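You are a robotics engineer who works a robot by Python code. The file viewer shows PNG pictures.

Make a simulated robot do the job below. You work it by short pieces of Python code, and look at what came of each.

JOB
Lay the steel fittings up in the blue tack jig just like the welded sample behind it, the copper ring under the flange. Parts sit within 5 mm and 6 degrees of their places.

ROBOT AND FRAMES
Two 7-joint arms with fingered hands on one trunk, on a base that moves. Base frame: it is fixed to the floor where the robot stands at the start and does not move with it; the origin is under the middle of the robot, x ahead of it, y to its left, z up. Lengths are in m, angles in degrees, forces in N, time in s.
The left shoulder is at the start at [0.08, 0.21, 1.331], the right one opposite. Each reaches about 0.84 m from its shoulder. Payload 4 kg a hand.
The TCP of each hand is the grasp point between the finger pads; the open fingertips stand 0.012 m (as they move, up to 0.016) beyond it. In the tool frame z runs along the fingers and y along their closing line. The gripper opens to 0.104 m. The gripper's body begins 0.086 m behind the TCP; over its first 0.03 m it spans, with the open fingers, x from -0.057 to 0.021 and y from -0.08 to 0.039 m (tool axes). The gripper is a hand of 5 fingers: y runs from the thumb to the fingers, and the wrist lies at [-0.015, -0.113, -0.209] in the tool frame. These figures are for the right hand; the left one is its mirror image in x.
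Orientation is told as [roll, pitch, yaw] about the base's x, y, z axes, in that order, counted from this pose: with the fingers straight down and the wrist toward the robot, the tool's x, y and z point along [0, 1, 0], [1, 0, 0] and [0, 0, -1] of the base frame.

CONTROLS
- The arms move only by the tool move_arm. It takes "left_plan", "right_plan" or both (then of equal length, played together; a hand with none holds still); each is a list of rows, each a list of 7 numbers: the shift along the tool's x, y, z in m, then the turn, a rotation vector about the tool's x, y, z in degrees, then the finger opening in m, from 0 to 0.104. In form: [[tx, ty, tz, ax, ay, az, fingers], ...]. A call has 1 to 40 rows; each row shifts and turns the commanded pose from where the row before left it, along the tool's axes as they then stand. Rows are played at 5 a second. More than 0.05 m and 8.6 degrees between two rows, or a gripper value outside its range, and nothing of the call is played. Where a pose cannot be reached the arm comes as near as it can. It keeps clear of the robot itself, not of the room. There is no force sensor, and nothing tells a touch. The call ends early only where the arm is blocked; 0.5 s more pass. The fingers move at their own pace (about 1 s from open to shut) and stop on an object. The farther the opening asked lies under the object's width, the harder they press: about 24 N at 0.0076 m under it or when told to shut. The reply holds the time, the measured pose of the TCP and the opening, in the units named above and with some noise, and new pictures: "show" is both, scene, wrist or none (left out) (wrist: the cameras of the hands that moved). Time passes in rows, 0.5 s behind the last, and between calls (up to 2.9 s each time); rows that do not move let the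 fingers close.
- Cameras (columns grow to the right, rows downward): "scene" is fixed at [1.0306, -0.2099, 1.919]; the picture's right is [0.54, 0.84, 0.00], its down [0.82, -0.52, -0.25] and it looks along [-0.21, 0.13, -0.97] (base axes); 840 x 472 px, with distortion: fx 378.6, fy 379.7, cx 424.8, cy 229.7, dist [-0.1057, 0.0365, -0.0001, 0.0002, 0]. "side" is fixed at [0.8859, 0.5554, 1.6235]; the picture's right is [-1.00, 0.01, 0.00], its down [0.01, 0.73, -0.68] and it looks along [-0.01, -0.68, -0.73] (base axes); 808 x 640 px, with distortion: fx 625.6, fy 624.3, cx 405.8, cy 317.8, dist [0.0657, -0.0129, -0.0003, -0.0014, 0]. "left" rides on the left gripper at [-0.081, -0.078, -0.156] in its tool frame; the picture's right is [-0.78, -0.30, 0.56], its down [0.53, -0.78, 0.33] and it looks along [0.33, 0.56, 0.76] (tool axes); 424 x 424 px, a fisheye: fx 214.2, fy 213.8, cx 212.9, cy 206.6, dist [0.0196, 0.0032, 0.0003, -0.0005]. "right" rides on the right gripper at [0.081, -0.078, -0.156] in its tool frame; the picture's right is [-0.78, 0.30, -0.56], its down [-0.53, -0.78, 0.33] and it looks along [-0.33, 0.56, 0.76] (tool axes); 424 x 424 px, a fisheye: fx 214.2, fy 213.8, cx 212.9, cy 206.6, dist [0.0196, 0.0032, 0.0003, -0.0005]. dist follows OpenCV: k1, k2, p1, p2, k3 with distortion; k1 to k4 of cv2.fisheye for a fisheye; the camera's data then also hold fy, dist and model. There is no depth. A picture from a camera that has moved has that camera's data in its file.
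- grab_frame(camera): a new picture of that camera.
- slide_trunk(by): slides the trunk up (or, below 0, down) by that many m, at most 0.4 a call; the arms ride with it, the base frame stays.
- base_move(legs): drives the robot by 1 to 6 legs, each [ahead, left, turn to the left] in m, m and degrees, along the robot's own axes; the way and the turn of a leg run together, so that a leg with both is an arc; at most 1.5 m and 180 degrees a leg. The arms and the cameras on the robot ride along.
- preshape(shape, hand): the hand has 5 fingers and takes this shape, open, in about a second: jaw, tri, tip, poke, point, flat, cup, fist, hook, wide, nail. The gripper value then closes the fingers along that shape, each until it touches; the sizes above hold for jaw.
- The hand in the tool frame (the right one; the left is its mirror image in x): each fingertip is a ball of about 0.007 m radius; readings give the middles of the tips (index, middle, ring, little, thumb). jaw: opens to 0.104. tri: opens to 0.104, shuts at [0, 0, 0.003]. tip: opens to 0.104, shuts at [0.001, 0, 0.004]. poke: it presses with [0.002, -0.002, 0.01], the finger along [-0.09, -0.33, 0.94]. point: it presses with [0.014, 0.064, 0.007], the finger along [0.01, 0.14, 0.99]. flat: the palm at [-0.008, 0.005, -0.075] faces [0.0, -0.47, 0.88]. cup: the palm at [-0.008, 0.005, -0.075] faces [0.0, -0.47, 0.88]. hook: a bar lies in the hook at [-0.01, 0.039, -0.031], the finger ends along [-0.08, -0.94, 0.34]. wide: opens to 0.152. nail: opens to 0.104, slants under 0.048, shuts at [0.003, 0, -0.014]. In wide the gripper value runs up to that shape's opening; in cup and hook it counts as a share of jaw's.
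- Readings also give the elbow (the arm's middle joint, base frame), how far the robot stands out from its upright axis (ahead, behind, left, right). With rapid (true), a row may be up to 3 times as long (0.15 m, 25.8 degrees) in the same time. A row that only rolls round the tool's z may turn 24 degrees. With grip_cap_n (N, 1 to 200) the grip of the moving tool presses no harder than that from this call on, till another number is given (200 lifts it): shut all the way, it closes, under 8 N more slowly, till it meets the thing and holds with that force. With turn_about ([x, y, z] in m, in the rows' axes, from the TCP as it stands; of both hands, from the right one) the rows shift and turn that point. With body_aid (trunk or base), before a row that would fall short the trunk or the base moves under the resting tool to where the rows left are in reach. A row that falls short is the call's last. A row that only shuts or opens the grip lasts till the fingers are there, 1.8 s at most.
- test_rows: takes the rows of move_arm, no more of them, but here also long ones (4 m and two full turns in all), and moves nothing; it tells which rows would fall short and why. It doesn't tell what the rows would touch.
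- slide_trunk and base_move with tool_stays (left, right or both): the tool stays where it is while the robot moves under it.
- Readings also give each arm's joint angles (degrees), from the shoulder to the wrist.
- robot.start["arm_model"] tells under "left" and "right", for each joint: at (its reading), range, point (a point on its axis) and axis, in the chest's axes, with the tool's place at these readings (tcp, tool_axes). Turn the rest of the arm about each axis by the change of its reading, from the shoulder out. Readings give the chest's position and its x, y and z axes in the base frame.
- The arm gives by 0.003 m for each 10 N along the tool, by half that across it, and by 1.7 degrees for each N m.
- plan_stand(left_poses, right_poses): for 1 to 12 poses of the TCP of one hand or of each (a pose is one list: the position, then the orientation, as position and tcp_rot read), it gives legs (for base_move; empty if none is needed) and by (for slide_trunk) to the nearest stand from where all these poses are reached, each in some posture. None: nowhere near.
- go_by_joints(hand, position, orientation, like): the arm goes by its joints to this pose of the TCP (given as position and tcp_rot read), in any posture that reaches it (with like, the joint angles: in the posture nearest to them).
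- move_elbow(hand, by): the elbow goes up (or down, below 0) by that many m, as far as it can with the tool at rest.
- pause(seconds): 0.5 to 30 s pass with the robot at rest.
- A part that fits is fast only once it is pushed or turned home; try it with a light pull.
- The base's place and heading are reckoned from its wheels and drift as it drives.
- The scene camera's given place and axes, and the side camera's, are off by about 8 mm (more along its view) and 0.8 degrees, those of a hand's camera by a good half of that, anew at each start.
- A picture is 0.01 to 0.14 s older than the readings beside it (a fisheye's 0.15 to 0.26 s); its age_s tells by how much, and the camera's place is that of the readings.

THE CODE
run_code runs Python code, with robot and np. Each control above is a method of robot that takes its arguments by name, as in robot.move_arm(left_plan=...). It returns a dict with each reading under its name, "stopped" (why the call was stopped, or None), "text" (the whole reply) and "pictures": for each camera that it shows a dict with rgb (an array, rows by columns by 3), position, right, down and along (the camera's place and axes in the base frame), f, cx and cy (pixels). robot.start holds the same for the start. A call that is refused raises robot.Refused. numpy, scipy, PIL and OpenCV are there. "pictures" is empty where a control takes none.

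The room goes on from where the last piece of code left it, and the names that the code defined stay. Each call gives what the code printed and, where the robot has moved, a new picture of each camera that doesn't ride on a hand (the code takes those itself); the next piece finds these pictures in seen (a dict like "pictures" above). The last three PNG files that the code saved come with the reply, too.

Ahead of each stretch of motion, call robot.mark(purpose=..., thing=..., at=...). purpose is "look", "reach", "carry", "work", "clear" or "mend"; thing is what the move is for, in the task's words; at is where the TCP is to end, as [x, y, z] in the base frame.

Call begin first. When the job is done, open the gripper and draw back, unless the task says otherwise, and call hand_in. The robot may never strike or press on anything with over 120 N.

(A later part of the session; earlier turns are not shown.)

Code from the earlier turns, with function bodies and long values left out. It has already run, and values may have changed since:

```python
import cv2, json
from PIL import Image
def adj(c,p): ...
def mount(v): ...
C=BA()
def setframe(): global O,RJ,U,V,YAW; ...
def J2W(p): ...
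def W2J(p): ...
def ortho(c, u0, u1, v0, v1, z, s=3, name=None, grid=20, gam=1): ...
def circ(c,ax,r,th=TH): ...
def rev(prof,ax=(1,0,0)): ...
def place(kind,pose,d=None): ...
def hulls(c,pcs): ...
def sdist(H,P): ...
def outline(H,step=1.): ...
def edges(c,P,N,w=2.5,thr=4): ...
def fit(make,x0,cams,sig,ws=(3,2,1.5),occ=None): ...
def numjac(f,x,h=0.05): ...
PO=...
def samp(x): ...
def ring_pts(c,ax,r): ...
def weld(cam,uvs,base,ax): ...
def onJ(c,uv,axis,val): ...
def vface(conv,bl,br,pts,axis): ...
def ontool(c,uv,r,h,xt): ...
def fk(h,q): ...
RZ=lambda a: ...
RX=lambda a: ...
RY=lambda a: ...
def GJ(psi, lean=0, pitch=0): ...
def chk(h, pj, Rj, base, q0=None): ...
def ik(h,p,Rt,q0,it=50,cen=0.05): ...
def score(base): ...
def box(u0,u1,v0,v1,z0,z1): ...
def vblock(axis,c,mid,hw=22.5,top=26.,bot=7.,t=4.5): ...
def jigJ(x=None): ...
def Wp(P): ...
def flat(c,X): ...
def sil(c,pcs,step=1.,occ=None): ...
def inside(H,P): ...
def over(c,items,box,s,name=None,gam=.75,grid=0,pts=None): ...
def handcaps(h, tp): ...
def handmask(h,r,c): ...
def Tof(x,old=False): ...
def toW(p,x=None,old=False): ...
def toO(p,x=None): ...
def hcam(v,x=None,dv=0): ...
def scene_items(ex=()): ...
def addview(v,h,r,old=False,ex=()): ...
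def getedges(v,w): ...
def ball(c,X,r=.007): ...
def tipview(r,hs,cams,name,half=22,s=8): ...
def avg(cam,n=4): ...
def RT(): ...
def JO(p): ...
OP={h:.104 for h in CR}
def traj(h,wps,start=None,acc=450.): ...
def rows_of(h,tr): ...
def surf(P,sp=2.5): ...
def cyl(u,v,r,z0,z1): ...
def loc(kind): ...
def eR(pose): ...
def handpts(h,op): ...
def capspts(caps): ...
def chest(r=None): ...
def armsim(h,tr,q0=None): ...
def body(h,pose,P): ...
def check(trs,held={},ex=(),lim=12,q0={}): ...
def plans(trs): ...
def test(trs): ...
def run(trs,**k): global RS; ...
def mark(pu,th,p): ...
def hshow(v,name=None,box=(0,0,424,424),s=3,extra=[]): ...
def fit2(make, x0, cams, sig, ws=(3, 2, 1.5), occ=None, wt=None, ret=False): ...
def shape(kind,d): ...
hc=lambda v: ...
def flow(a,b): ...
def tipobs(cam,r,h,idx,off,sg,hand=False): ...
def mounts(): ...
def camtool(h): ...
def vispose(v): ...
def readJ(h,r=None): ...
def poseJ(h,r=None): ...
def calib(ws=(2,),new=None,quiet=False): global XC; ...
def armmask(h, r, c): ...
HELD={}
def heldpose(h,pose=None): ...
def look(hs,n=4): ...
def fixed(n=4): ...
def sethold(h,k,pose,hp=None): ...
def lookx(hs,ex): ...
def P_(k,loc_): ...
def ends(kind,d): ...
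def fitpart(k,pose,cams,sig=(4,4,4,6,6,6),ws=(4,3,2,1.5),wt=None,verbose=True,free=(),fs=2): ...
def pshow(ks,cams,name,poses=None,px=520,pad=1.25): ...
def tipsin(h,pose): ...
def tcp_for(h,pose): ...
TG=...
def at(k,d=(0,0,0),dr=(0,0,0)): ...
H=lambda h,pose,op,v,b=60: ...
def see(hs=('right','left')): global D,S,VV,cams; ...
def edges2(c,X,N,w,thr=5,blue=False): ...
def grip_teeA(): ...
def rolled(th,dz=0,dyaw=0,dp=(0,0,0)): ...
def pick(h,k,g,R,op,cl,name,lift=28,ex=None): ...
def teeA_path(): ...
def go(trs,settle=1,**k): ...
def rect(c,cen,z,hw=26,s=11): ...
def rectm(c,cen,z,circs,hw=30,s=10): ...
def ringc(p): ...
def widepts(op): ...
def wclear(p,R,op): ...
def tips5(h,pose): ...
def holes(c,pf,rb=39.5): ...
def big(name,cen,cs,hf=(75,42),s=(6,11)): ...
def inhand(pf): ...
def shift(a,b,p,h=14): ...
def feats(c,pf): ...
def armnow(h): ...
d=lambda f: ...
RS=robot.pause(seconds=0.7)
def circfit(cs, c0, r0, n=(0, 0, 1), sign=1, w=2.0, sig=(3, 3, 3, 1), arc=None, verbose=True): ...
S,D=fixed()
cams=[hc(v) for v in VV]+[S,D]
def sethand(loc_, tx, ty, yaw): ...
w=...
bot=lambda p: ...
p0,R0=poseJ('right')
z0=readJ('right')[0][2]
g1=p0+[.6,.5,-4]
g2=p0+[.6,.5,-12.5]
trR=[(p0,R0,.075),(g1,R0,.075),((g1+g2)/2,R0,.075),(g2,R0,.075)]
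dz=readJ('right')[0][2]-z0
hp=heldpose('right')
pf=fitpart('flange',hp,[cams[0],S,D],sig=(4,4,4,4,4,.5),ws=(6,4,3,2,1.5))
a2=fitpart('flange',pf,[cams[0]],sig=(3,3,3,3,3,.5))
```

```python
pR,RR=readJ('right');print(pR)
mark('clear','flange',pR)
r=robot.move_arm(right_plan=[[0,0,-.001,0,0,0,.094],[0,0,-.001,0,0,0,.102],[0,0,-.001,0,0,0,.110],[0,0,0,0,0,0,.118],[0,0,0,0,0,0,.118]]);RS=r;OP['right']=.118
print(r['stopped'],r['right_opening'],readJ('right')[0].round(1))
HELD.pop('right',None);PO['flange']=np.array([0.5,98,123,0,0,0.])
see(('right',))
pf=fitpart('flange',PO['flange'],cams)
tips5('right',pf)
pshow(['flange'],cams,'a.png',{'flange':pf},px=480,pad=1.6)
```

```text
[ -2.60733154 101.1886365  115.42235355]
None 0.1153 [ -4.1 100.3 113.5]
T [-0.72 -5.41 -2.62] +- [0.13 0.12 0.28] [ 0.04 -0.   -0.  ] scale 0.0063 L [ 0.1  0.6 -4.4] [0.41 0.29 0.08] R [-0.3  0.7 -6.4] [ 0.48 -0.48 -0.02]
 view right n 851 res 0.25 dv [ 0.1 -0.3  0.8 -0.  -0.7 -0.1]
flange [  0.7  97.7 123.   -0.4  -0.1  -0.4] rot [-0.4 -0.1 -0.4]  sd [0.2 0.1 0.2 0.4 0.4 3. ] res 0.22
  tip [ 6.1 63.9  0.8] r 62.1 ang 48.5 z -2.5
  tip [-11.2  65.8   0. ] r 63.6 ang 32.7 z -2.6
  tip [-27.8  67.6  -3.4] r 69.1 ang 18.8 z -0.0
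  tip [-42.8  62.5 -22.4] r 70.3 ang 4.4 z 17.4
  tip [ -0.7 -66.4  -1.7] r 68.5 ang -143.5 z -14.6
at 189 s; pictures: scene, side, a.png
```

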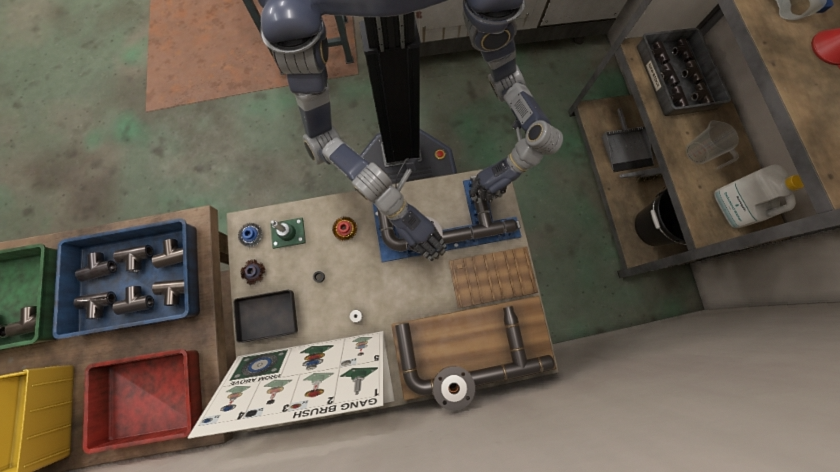

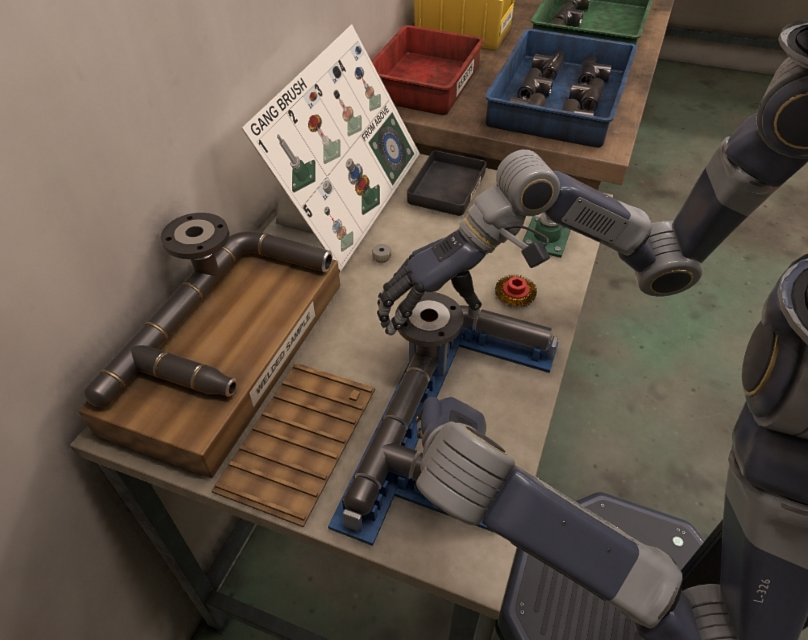

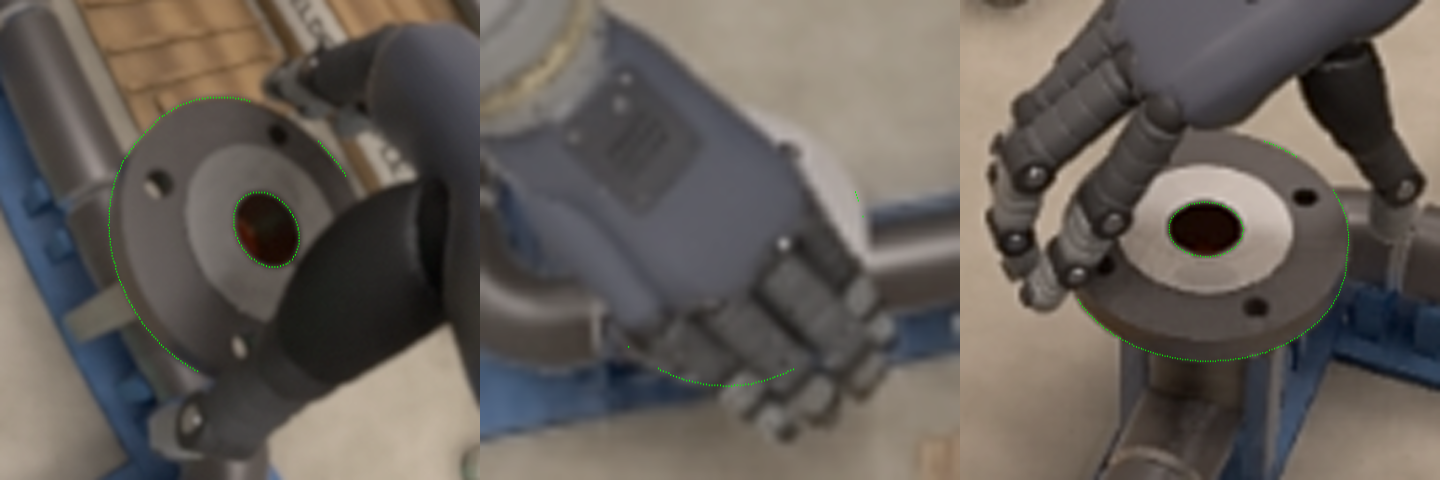

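```python
PO['flange']=pf
print(holes(D,pf),holes(cams[0],pf))
pR,RR=poseJ('right');pL,RL=poseJ('left')
tR=traj('right',[(pR+[0,0,50],RR,.124,110,20),((-60,-90,215),GJ(39,0,-6),.124,190)],start=(pR,RR,.118))
opts={}
for nm,w in {'a':[(pL+[-10,15,45],GJ(-88,20),.046,120,25),((-200,500,190),GJ(-50,10),.046,200)],
             'b':[(pL+[-10,15,45],GJ(-88,20),.046,120,25),((-170,470,200),GJ(-60,20,-10),.046,200)],
             'c':[(pL+[-10,15,45],GJ(-88,20),.046,120,25),((-200,560,180),GJ(-45),.046,200)]}.items():
    tL=traj('left',w,start=(pL,RL,.046));opts[nm]=tL
    print(nm,len(tL),len(tR))
    n=max(len(tL),len(tR));trs={'left':tL+[tL[-1]]*(n-len(tL)),'right':tR+[tR[-1]]*(n-len(tR))}
    check(trs,lim=25);test(trs)
```

```text
[(np.float64(13.0), np.float64(12.6), 12), (np.float64(48.0), np.float64(47.6), 30), (np.float64(136.5), np.float64(46.1), 40), (np.float64(226.5), np.float64(46.1), 60), (np.float64(313.0), np.float64(42.6), 15)] [(np.float64(45.5), np.float64(45.1), 17), (np.float64(133.0), np.float64(42.6), 35), (np.float64(206.0), np.float64(25.6), 9)]
a 11 11
left 10 rows; ik err 52.3 margin 0 q [ 107.   35.  -47.  118.   81. -115.  -65.] elbow [-442.  464.  169.] {'short': (24.3, 'idx1', 0)}
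right 10 rows; ik err 0.0 margin 19 q [ 71.  44. -62. 125.  64. -90.  -7.] elbow [-334. -303.  199.] {'flange': (2.9, 'th2', 0)}
arm-arm (149, 'lit3', 'idx2', 0)
left hand would fall short: row 8, 9 (row 8: joint 1, 6 at its end (1 is at the shoulder); short by 0.023 m and 4.0 degrees; another posture of the arm reaches the last pose; with body_aid the robot looks for a place from which the rows are in reach)
left fingertips at the last pose, as now bent (base frame): [[0.806, 0.344, 1.013], [0.821, 0.349, 1.016], [0.815, 0.385, 1.078], [0.824, 0.389, 1.086], [0.794, 0.404, 1.016]]
right fingertips at the last pose, as now bent (base frame): [[0.768, -0.203, 1.049], [0.774, -0.219, 1.05], [0.78, -0.235, 1.054], [0.778, -0.251, 1.072], [0.645, -0.246, 1.038]]
b 10 11
left 10 rows; ik err 25.8 margin 0 q [ 106.   29.  -43.  117.   87. -115.  -78.] elbow [-431.  438.  153.] {'short': (24.3, 'idx1', 0)}
right 10 rows; ik err 0.0 margin 19 q [ 71.  44. -62. 125.  64. -90.  -7.] elbow [-334. -303.  199.] {'flange': (2.9, 'th2', 0)}
arm-arm (149, 'lit3', 'idx2', 0)
left hand would fall short: row 9 (row 9: joint 1, 6 at its end (1 is at the shoulder); short by 0.011 m and 1.0 degrees; another posture of the arm reaches the last pose; with body_aid the robot looks for a place from which the rows are in reach)
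left fingertips at the last pose, as now bent (base frame): [[0.816, 0.304, 1.027], [0.832, 0.306, 1.033], [0.822, 0.352, 1.088], [0.83, 0.355, 1.097], [0.818, 0.365, 1.021]]
right fingertips at the last pose, as now bent (base frame): [[0.768, -0.203, 1.049], [0.774, -0.219, 1.05], [0.78, -0.235, 1.054], [0.778, -0.251, 1.072], [0.645, -0.246, 1.038]]
c 12 11
left 11 rows; ik err 25.4 margin 0 q [ 107.   46.  -49.   99.   83. -115.  -64.] elbow [-455.  506.  204.] {'short': (24.3, 'idx1', 0)}
right 11 rows; ik err 0.0 margin 19 q [ 74.  47. -66. 125.  66. -87.  -6.] elbow [-338. -319.  213.] {'flange': (2.9, 'th2', 0)}
arm-arm (149, 'lit3', 'idx2', 0)
every row is in reach
left fingertips at the last pose, as now bent (base frame): [[0.831, 0.4, 1.004], [0.846, 0.406, 1.004], [0.847, 0.446, 1.065], [0.856, 0.451, 1.071], [0.814, 0.459, 1.006]]
right fingertips at the last pose, as now bent (base frame): [[0.768, -0.203, 1.049], [0.774, -0.219, 1.05], [0.78, -0.235, 1.054], [0.778, -0.251, 1.072], [0.645, -0.246, 1.038]]
at 189 s; pictures: scene, side
```

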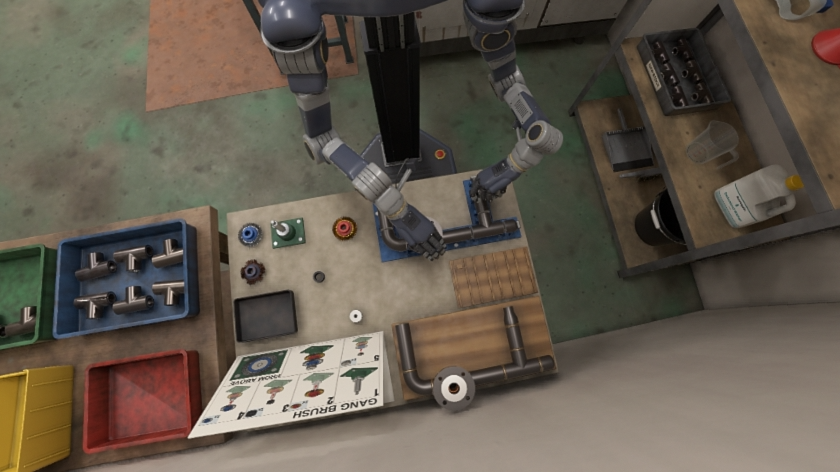

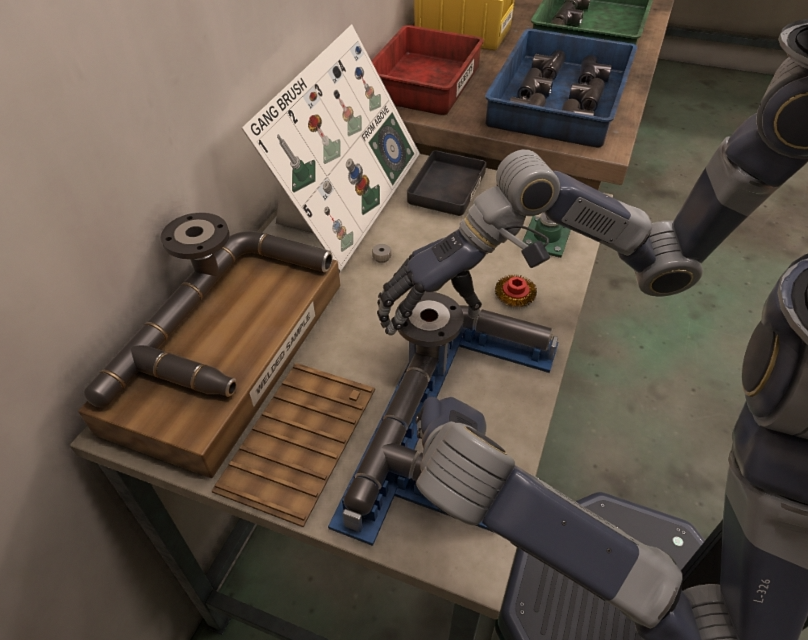

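```python
camJ=W2J(D['position'])*1000;camS=W2J(S['position'])*1000;print(camJ,camS)
tgt=np.array([[-150,285,35],[-110,285,35],[-60,285,35],[0,285,35],[0,360,35],[0,200,35],[0,98,120],[-110,0,35]],float)
def occl(X,rad,cam):
    d=tgt-cam;L=np.linalg.norm(d,axis=1);d=d/L[:,None];v=X[:,None]-cam;t=np.clip((v*d).sum(2),0,L);return (np.linalg.norm(v-t[...,None]*d,axis=2)-rad[:,None]).min()
res=[]
for pos in [(-170,430,190),(-200,450,190),(-220,420,190),(-240,470,170),(-200,520,180),(-230,380,200),(-260,430,200)]:
  for psi in(-70,-50,-30):
    for lean,pitch in((20,0),(20,20),(20,-20),(0,20),(0,-20),(35,20),(35,-20)):
        tL=traj('left',[(pL+[-10,15,45],GJ(-88,20),.046,120,25),(pos,GJ(psi,lean,pitch),.046,200)],start=(pL,RL,.046))
        sim=armsim('left',tL,None);X,rad,I=body('left',tL[-1],sim[-1][3])
        res.append((pos,psi,lean,pitch,len(tL),round(max(s[1] for s in sim)*1000,1),round(min(s[2] for s in sim)),round(occl(X,rad,camJ)),round(occl(X,rad,camS))))
ok=[r for r in res if r[5]<1.5 and r[6]>=3]
ok.sort(key=lambda r:-min(r[7],r[8]))
for r in ok[:25]:print(r)
print(len(ok))
```

```text
[-192.89369556  687.39759329  785.48250584] [ 232.66203783   45.07133234 1090.56780259]
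((-230, 380, 200), -70, 0, 20, 10, np.float64(0.0), 5, 17, 126)
((-170, 430, 190), -30, 20, 20, 14, np.float64(0.0), 6, -19, 126)
((-170, 430, 190), -70, 0, 20, 10, np.float64(0.0), 11, -31, 129)
((-170, 430, 190), -50, 0, 20, 12, np.float64(0.0), 8, -37, 135)
((-170, 430, 190), -30, 0, 20, 14, np.float64(0.0), 7, -42, 143)
5
at 189 s; pictures: none, as the robot has not moved
```

```python
res=[]
for pos in [(-230,380,200),(-220,360,200),(-230,340,190),(-210,340,200),(-240,360,180),(-210,380,210)]:
  for psi in(-85,-70):
    for lean,pitch in((0,20),(0,30),(-10,20),(10,30),(-10,30)):
        tL=traj('left',[(pL+[-10,10,45],GJ(-88,16,3),.046,120,25),(pos,GJ(psi,lean,pitch),.046,200)],start=(pL,RL,.046))
        sim=armsim('left',tL,None);X,rad,I=body('left',tL[-1],sim[-1][3])
        res.append((pos,psi,lean,pitch,len(tL),round(max(s[1] for s in sim)*1000,1),round(min(s[2] for s in sim)),round(occl(X,rad,camJ)),round(occl(X,rad,camS))))
ok=[r for r in res if r[5]<1.5 and r[6]>=6]
ok.sort(key=lambda r:-min(r[7],r[8],20)-r[6])
for r in ok[:12]:print(r)
b=ok[0]
tL=traj('left',[(pL+[-10,10,45],GJ(-88,16,3),.046,120,25),(b[0],GJ(*b[1:4]),.046,200)],start=(pL,RL,.046))
tR=traj('right',[(pR+[0,0,50],RR,.124,110,20),((-40,-90,215),GJ(39,0,-3),.124,190)],start=(pR,RR,.118))
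n=max(len(tL),len(tR));trs={'left':tL+[tL[-1]]*(n-len(tL)),'right':tR+[tR[-1]]*(n-len(tR))}
check(trs,lim=40);test(trs)
for t in tR:print(t[0].round(1),round(t[2],3),wclear(t[0],t[1],t[2]*1000))
```

```text
((-240, 360, 180), -70, -10, 20, 10, np.float64(0.0), 12, 20, 112)
((-230, 380, 200), -85, 0, 20, 9, np.float64(0.0), 8, 21, 132)
((-220, 360, 200), -70, 0, 20, 9, np.float64(0.0), 10, 18, 108)
((-240, 360, 180), -85, 0, 20, 9, np.float64(0.0), 8, 33, 118)
((-230, 340, 190), -70, 0, 20, 9, np.float64(0.0), 7, 27, 104)
((-240, 360, 180), -85, 0, 30, 9, np.float64(0.0), 6, 24, 109)
((-240, 360, 180), -70, 0, 20, 9, np.float64(0.0), 6, 31, 116)
((-240, 360, 180), -70, 0, 30, 10, np.float64(0.0), 6, 23, 107)
((-230, 340, 190), -85, 0, 20, 9, np.float64(0.0), 8, 17, 103)
((-230, 340, 190), -85, 0, 30, 9, np.float64(0.0), 7, 17, 97)
((-230, 340, 190), -70, 0, 30, 10, np.float64(0.0), 7, 15, 92)
((-230, 380, 200), -85, 0, 30, 9, np.float64(0.0), 9, 12, 120)
left 10 rows; ik err 0.0 margin 12 q [ 95.  87. -93. 132. 104. -81. -33.] elbow [-426.  610.  407.] {'teeB': (39.9, 'mid1', 0), 'short': (24.3, 'idx1', 0), 'red': (31.1, 'idx1', 0)}
right 10 rows; ik err 0.0 margin 20 q [ 67.  51. -64. 120.  65. -88.  -4.] elbow [-309. -325.  228.] {'ring': (29.2, 'ring2', 0), 'flange': (2.9, 'th2', 0)}
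arm-arm (149, 'lit3', 'idx2', 0)
every row is in reach
left fingertips at the last pose, as now bent (base frame): [[0.701, 0.233, 0.995], [0.718, 0.233, 0.993], [0.746, 0.245, 1.058], [0.758, 0.244, 1.062], [0.715, 0.29, 1.016]]
right fingertips at the last pose, as now bent (base frame): [[0.787, -0.211, 1.045], [0.793, -0.227, 1.046], [0.799, -0.243, 1.05], [0.798, -0.259, 1.069], [0.664, -0.254, 1.041]]
[ -3.5  99.3 113.9] 0.118 {'jig': 46.3}
[ -3.5  99.3 124. ] 0.119 {}
[ -3.5  99.3 143.7] 0.122 {}
[ -4.4  94.7 160. ] 0.123 {}
[ -8.4  73.8 170.8] 0.124 {}
[-14.7  41.1 179.6] 0.124 {}
[-21.    8.4 188.4] 0.124 {}
[-27.3 -24.3 197.3] 0.124 {}
[-33.6 -56.8 206. ] 0.124 {}
[-38.2 -80.4 212.4] 0.124 {}
[-40. -90. 215.] 0.124 {}
at 189 s; pictures: scene, side
```

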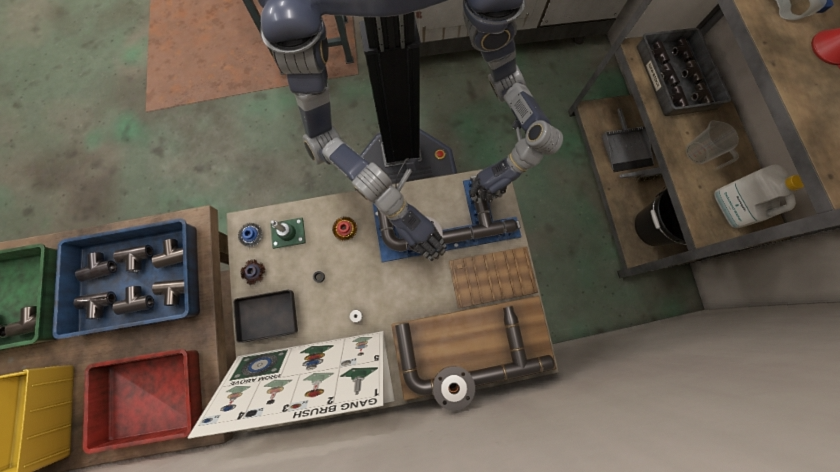

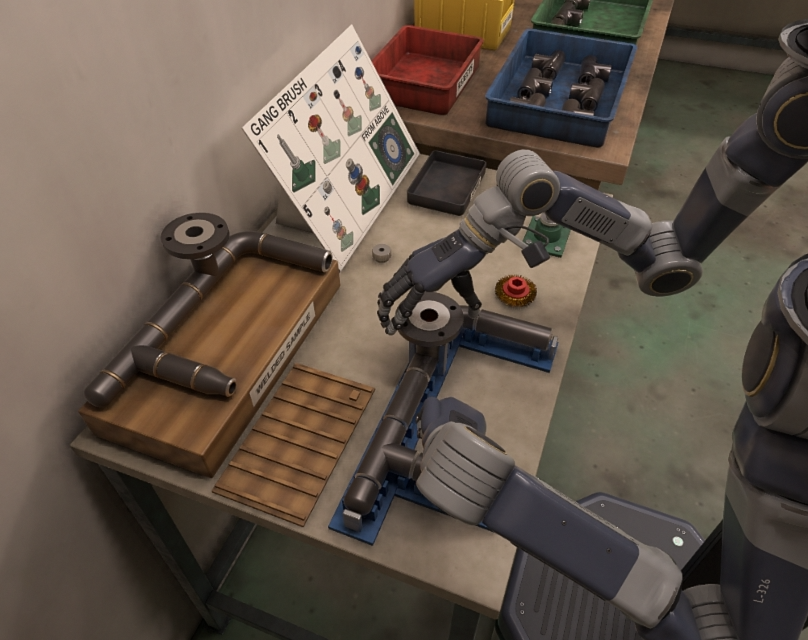

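```python
mark('clear','flange',(-40,-90,215))
go(trs,settle=1)
see(('right','left'))
FIN={}
for k in PO:
    try: FIN[k]=fitpart(k,PO[k],cams)
    except Exception as e: print(k,e)
print({k:np.round(v,1) for k,v in TG.items()})
print(holes(S,FIN['flange']),holes(D,FIN['flange']))
pshow(list(FIN),[S,D],'a.png',FIN,px=800,pad=1.1)
```

```text
left at [-238.9  361.1  180.1] err [1.1 1.1 0.1] [ 0.4 -0.3 -0.2] open 0.0459 q [94.9, 67.8, -84.0, 132.2, 94.6, -100.1, -30.3]
right at [-39.9 -89.7 214.5] err [ 0.1  0.3 -0.5] [-0.   0.   0.1] open 0.1188 q [34.9, 30.8, -21.8, 120.1, 45.4, -111.6, -20.7]
T [-0.72 -5.41 -2.62] +- [0.13 0.12 0.28] [ 0.04 -0.   -0.  ] scale 0.0063 L [ 0.1  0.6 -4.4] [0.41 0.3  0.08] R [-0.3  0.7 -6.4] [ 0.48 -0.48 -0.02]
 view right n 766 res 0.26 dv [ 0.8 -0.3 -0.7 -0.4 -0.3 -0.5]
 view left n 309 res 0.22 dv [-0.8  0.1 -0.4 -0.   0.8  0.4]
cap [ -0.6 355.1  35.2   0.8   0.   89.5] rot [-0.   0.8 -0.5]  sd [0.3 0.4 0.8 3.5 5.7 1.9] res 0.33
teeB [  0.  284.3  33.7  -0.9  -2.3  90.2] rot [ 2.3 -0.9  0.2]  sd [0.2 0.3 0.5 0.5 0.9 0.3] res 0.23
med [ -0.4 191.   35.5   2.2   1.2  90. ] rot [-1.2  2.2  0. ]  sd [0.2 0.8 0.5 1.8 5.3 0.7] res 0.28
teeA [ -0.2  95.8  33.9  79.2   1.9 -89.3] rot [ 1.4 10.8  1. ]  sd [0.6 0.9 1.  0.8 3.6 0.7] res 0.25
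elbow [-0.1  1.  35.   0.1 -0.  91.1] rot [0.  0.1 0.9]  sd [0.4 0.4 1.  2.1 1.7 0.7] res 0.17
ring [ 1.3 96.8 88.8  0.1 -0.   0.1] rot [ 0.1 -0.   0.1]  sd [2.6 2.5 2.6 5.8 5.9 6. ] res 0.36
long [-109.8    0.5   34.7   -6.2   -0.1    0.1] rot [-6.2 -0.1  0.1]  sd [0.5 0.1 0.2 5.  0.3 0.2] res 0.23
short [-82.8 285.5  34.7  -4.3  -0.7  -0.1] rot [-4.3 -0.7 -0.1]  sd [1.5 0.2 0.3 5.7 1.1 0.7] res 0.29
red [-137.4  285.4   34.     1.6    1.6  179.3] rot [-1.6 -1.6 -0.7]  sd [0.7 0.2 0.3 5.5 1.5 0.9] res 0.28
flange [  0.9  97.5 122.7  -0.7  -0.5  -2.9] rot [-0.3 -0.4 -2.5]  sd [0.1 0.1 0.1 0.3 0.3 3.5] res 0.22
{'teeB': array([  0.3, 285.4,  34.6,   0. ,   0. ,  90. ]), 'med': array([  0.3, 191.9,  34.6,   0. ,   0. ,  90. ]), 'teeA': array([  0.3,  98.7,  34.6,  90. ,   0. , -90. ]), 'cap': array([  0.3, 354. ,  34.6,   0. ,   0. ,  90. ]), 'elbow': array([ 0.3, -0.2, 34.6,  0. ,  0. , 90. ]), 'long': array([-110.5,    0. ,   34.6,    0. ,    0. ,    0. ]), 'short': array([-78.5, 285.4,  34.6,   0. ,   0. ,   0. ]), 'red': array([-135.7,  285.4,   34.9,    0. ,    0. ,  180. ]), 'ring': array([ 0.4, 98.1, 85. ,  0. ,  0. ,  0. ]), 'flange': array([ -0.1,  98.5, 123. ,   0. ,   0. ,   0. ])}
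[(np.float64(48.0), np.float64(45.1), 106), (np.float64(141.0), np.float64(48.1), 58), (np.float64(227.5), np.float64(44.6), 67), (np.float64(319.0), np.float64(46.1), 108)] [(np.float64(48.0), np.float64(45.1), 70), (np.float64(139.5), np.float64(46.6), 73), (np.float64(228.5), np.float64(45.6), 58), (np.float64(319.0), np.float64(46.1), 63)]
at 192 s; pictures: scene, side, a.png
```

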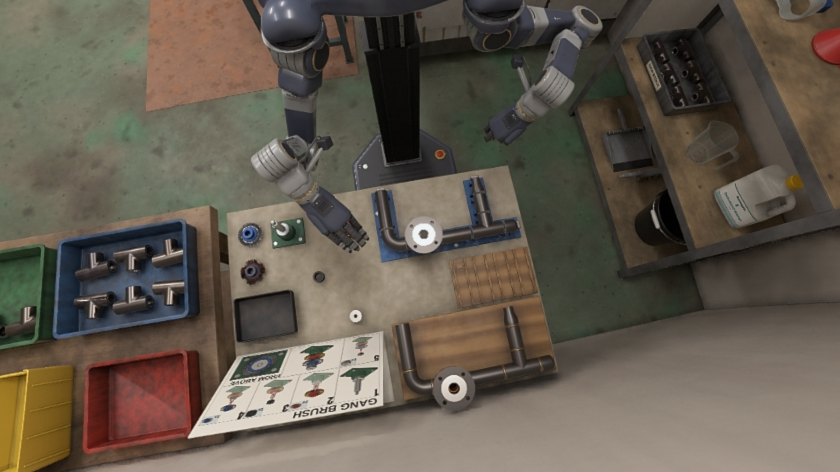

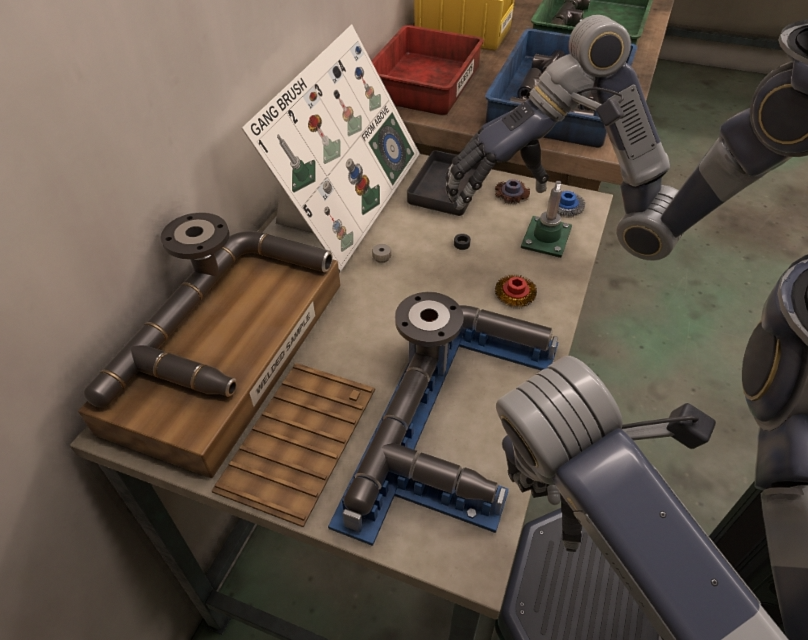

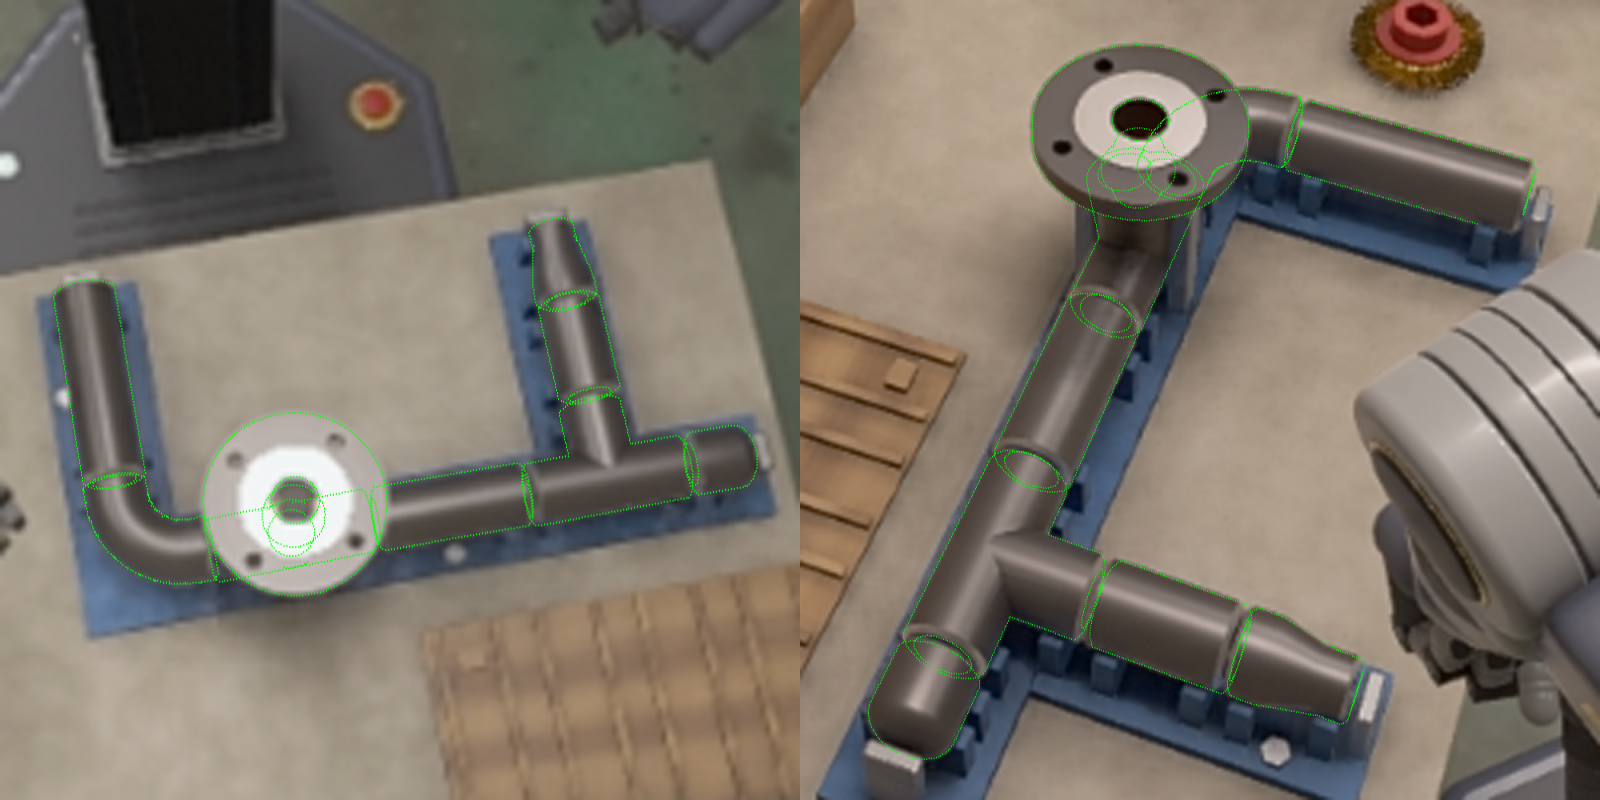

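```python
T2={k:np.array(TG[k],float) for k in TG};T2['short'][0]=-79.3;T2['red'][0]=-135.4
pshow(['teeB','short','red','cap'],[S,D],'a.png',T2,px=800,pad=1.1)
def crop(c,b,s): return cv2.resize(c['rgb'][b[1]:b[3],b[0]:b[2]],None,fx=s,fy=s,interpolation=cv2.INTER_CUBIC)
a=crop(D,(70,200,350,430),3);b=crop(D,(320,280,580,550),3)
h=max(a.shape[0],b.shape[0]);pad=lambda x:np.pad(x,((0,h-x.shape[0]),(0,0),(0,0)))
Image.fromarray(np.hstack([pad(a),pad(b)]).astype(np.uint8)).save('b.png')
Image.fromarray(np.hstack([cv2.resize(c['rgb'],None,fx=2,fy=2,interpolation=cv2.INTER_CUBIC) for c in cams[:2]]).astype(np.uint8)).save('c.png')
```

```text
at 192 s; pictures: a.png, b.png, c.png
```

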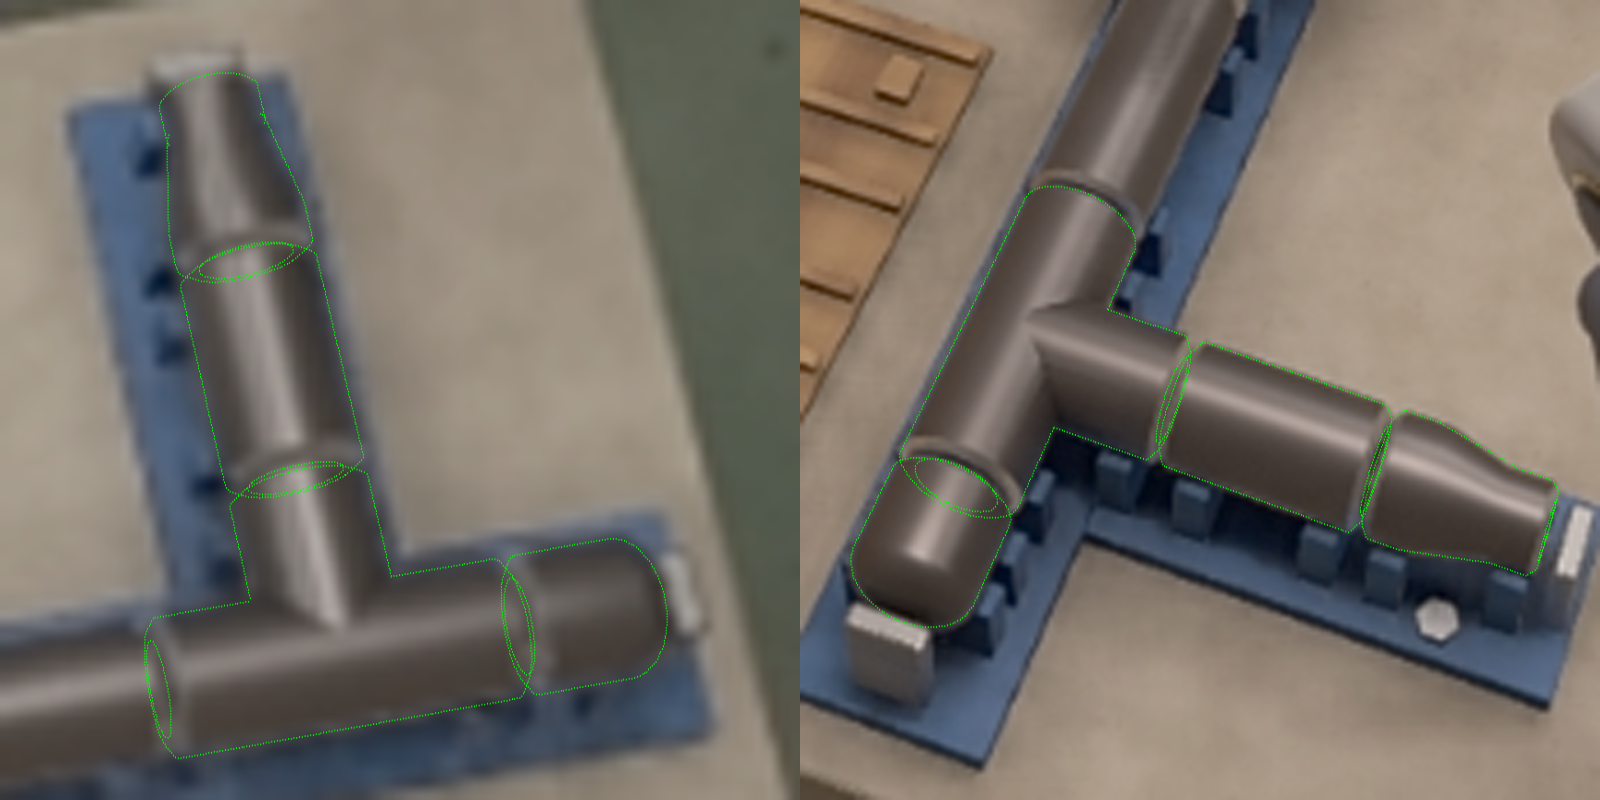

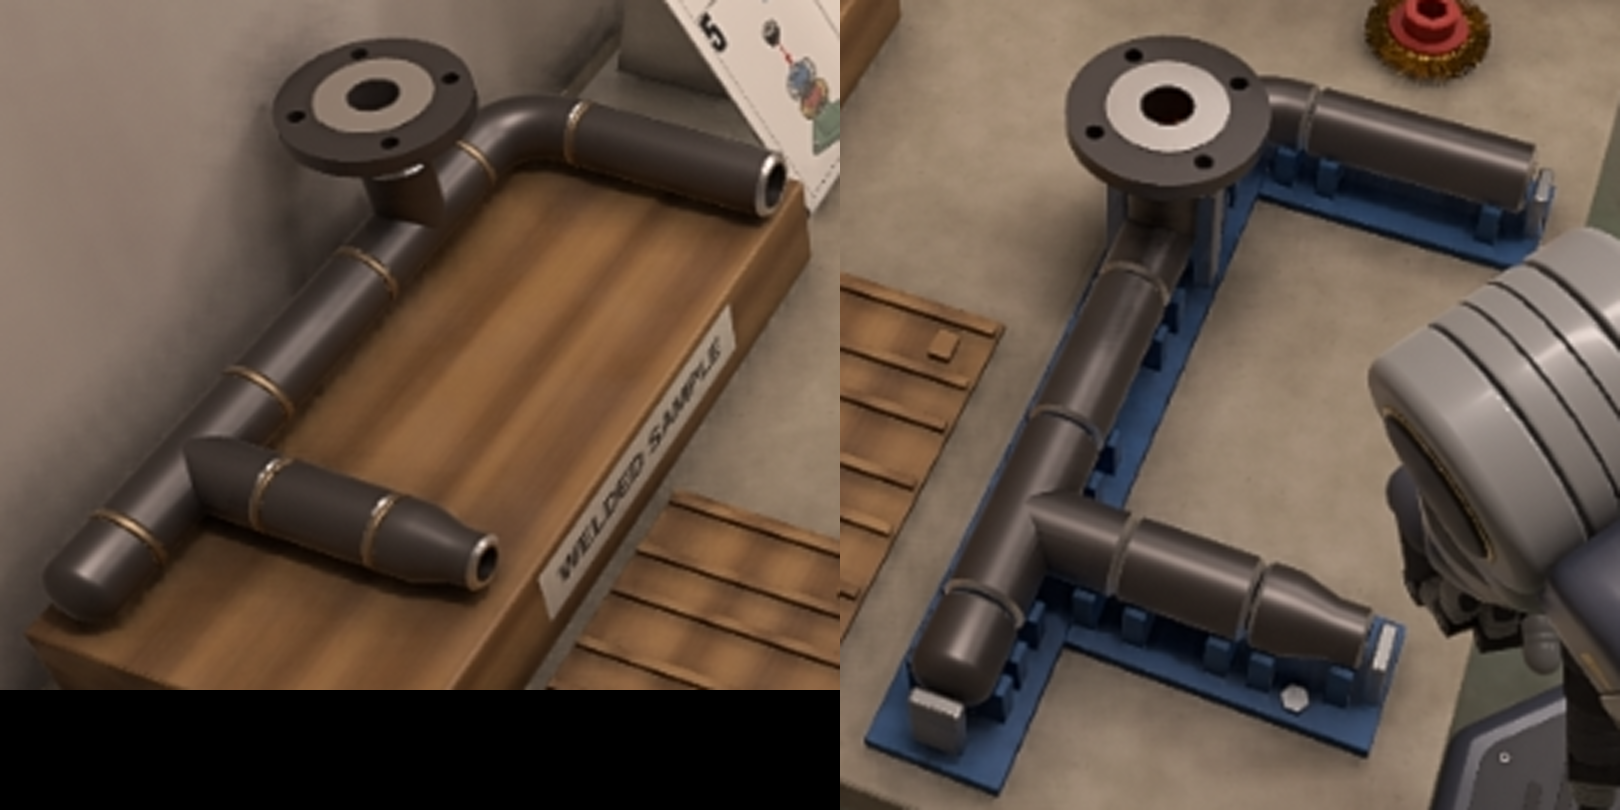

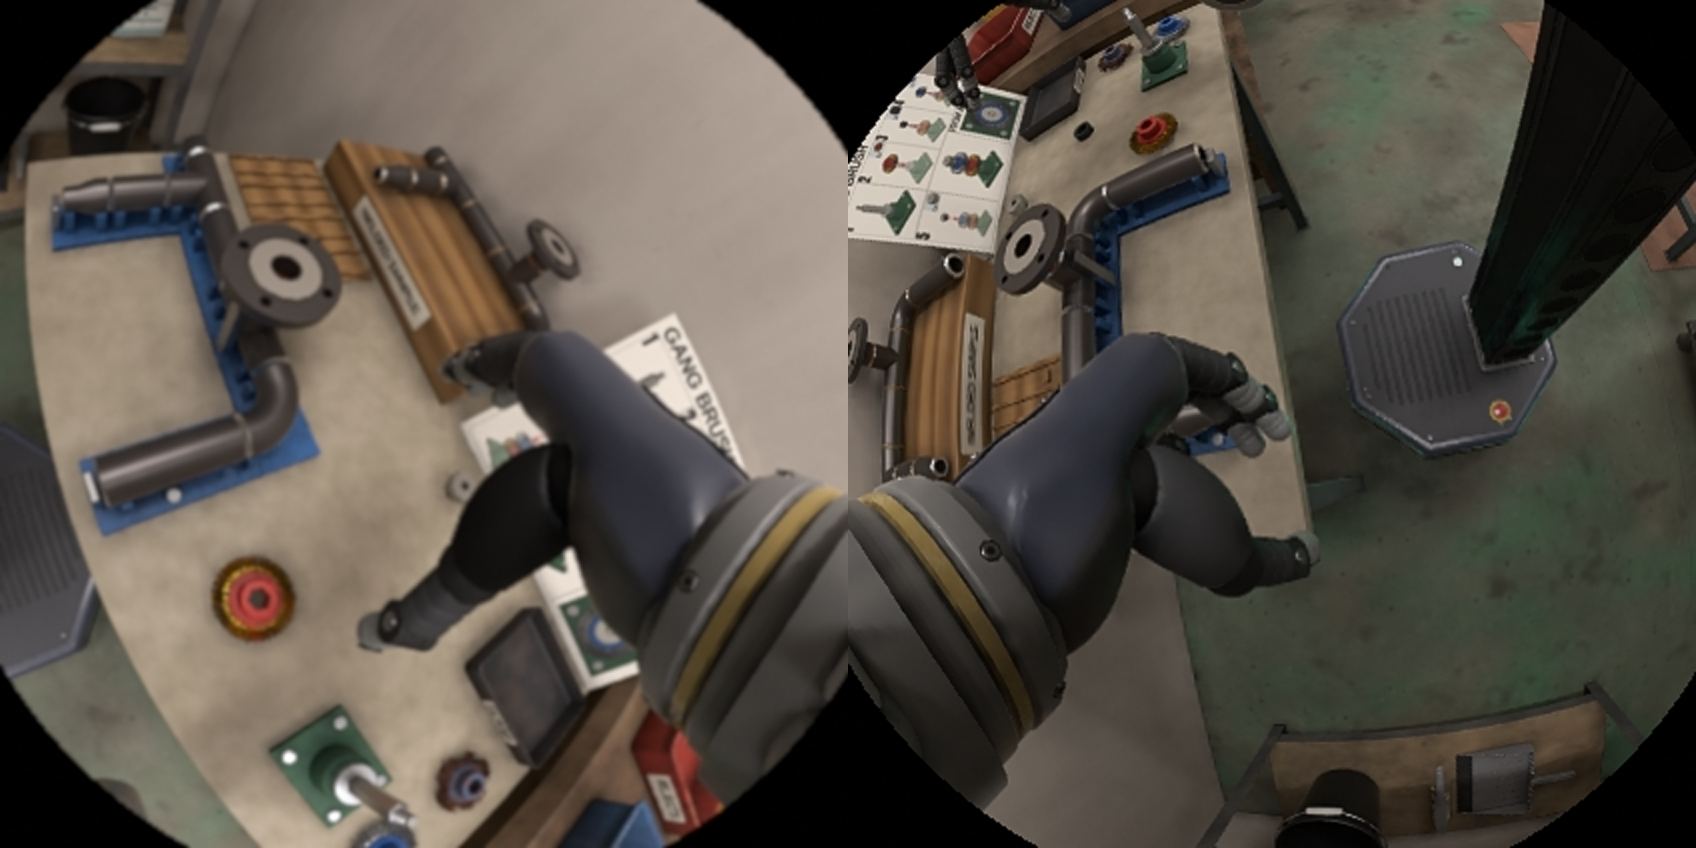

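```python
pshow(['teeA','elbow','flange'],[cams[0],cams[1],D],'a.png',T2,px=560,pad=1.15)
o=[]
for c0,c1 in((C['S'],S),(C['D'],D)):
    a=c0['rgb'].astype(np.float32);b=c1['rgb'].astype(np.float32);d=np.clip(np.abs(cv2.GaussianBlur(a,(3,3),0)-cv2.GaussianBlur(b,(3,3),0))*3,0,255)
    o.append(np.hstack([a,d]))
W=max(x.shape[1] for x in o)
Image.fromarray(np.vstack([np.pad(x,((0,0),(0,W-x.shape[1]),(0,0))) for x in o]).astype(np.uint8)).save('b.png')
```

```text
at 192 s; pictures: a.png, b.png
```

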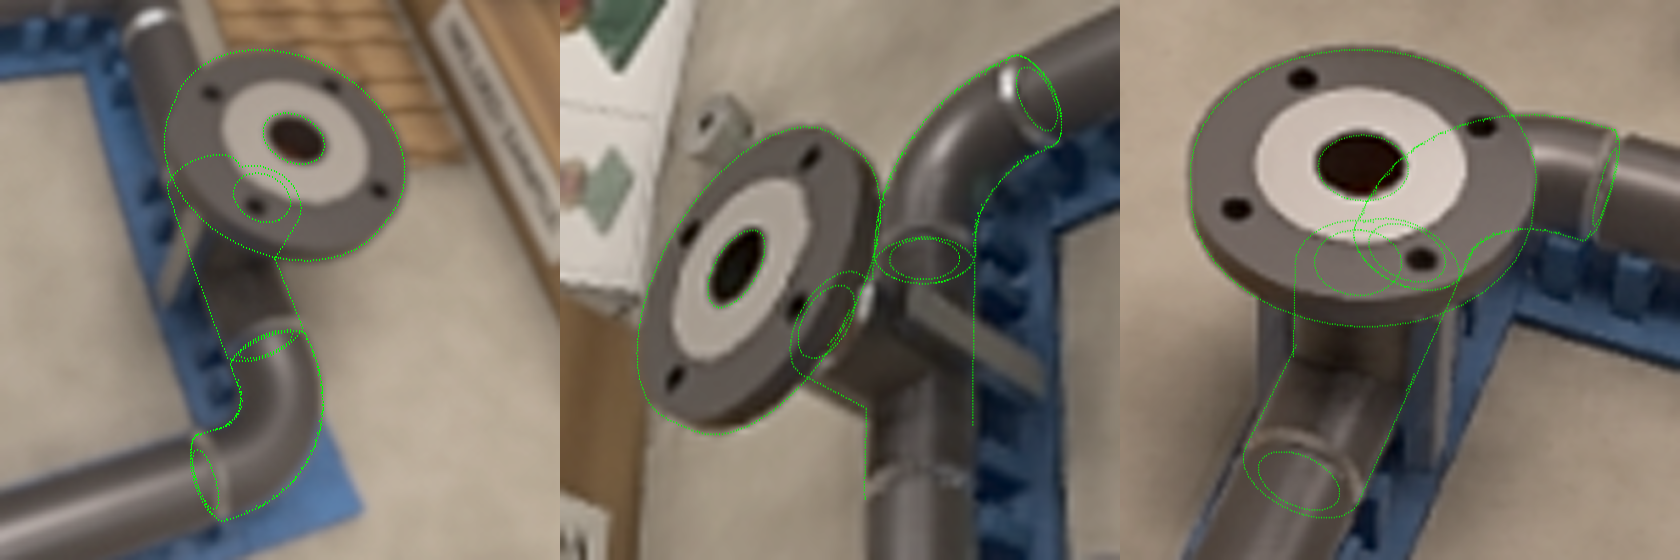

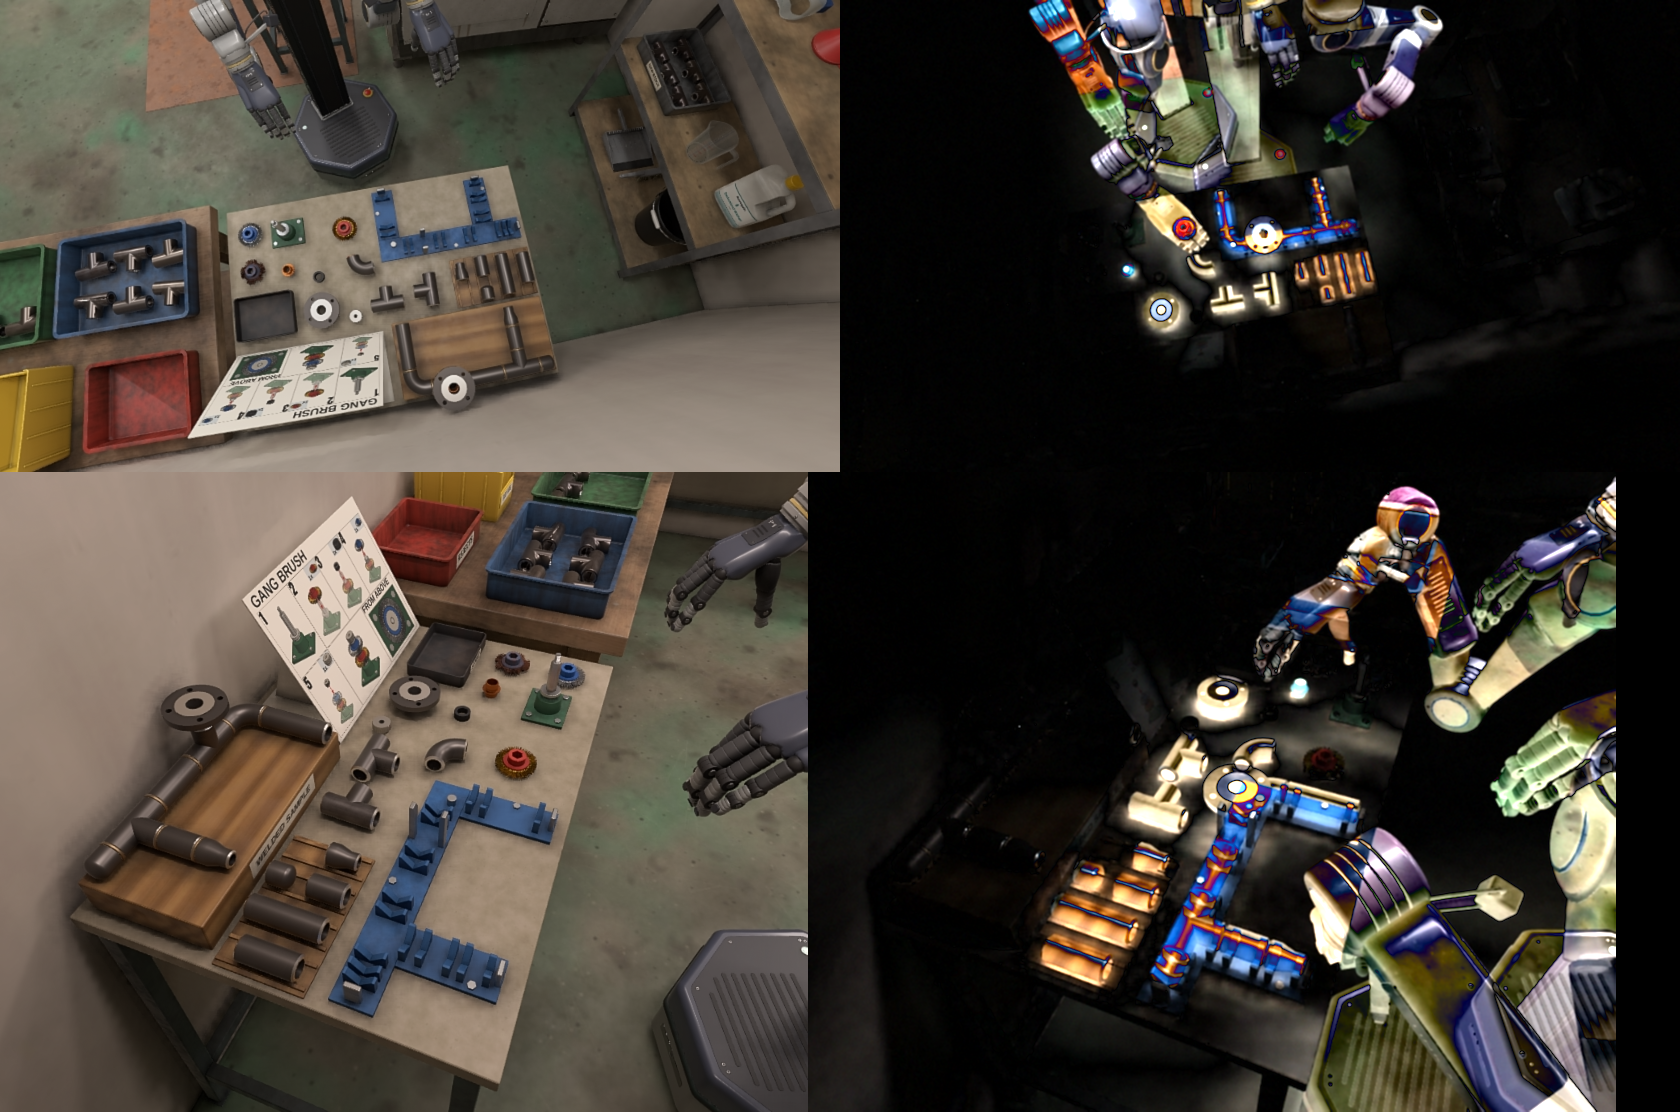

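Request:
hand_in()

```text
Handed in.
```

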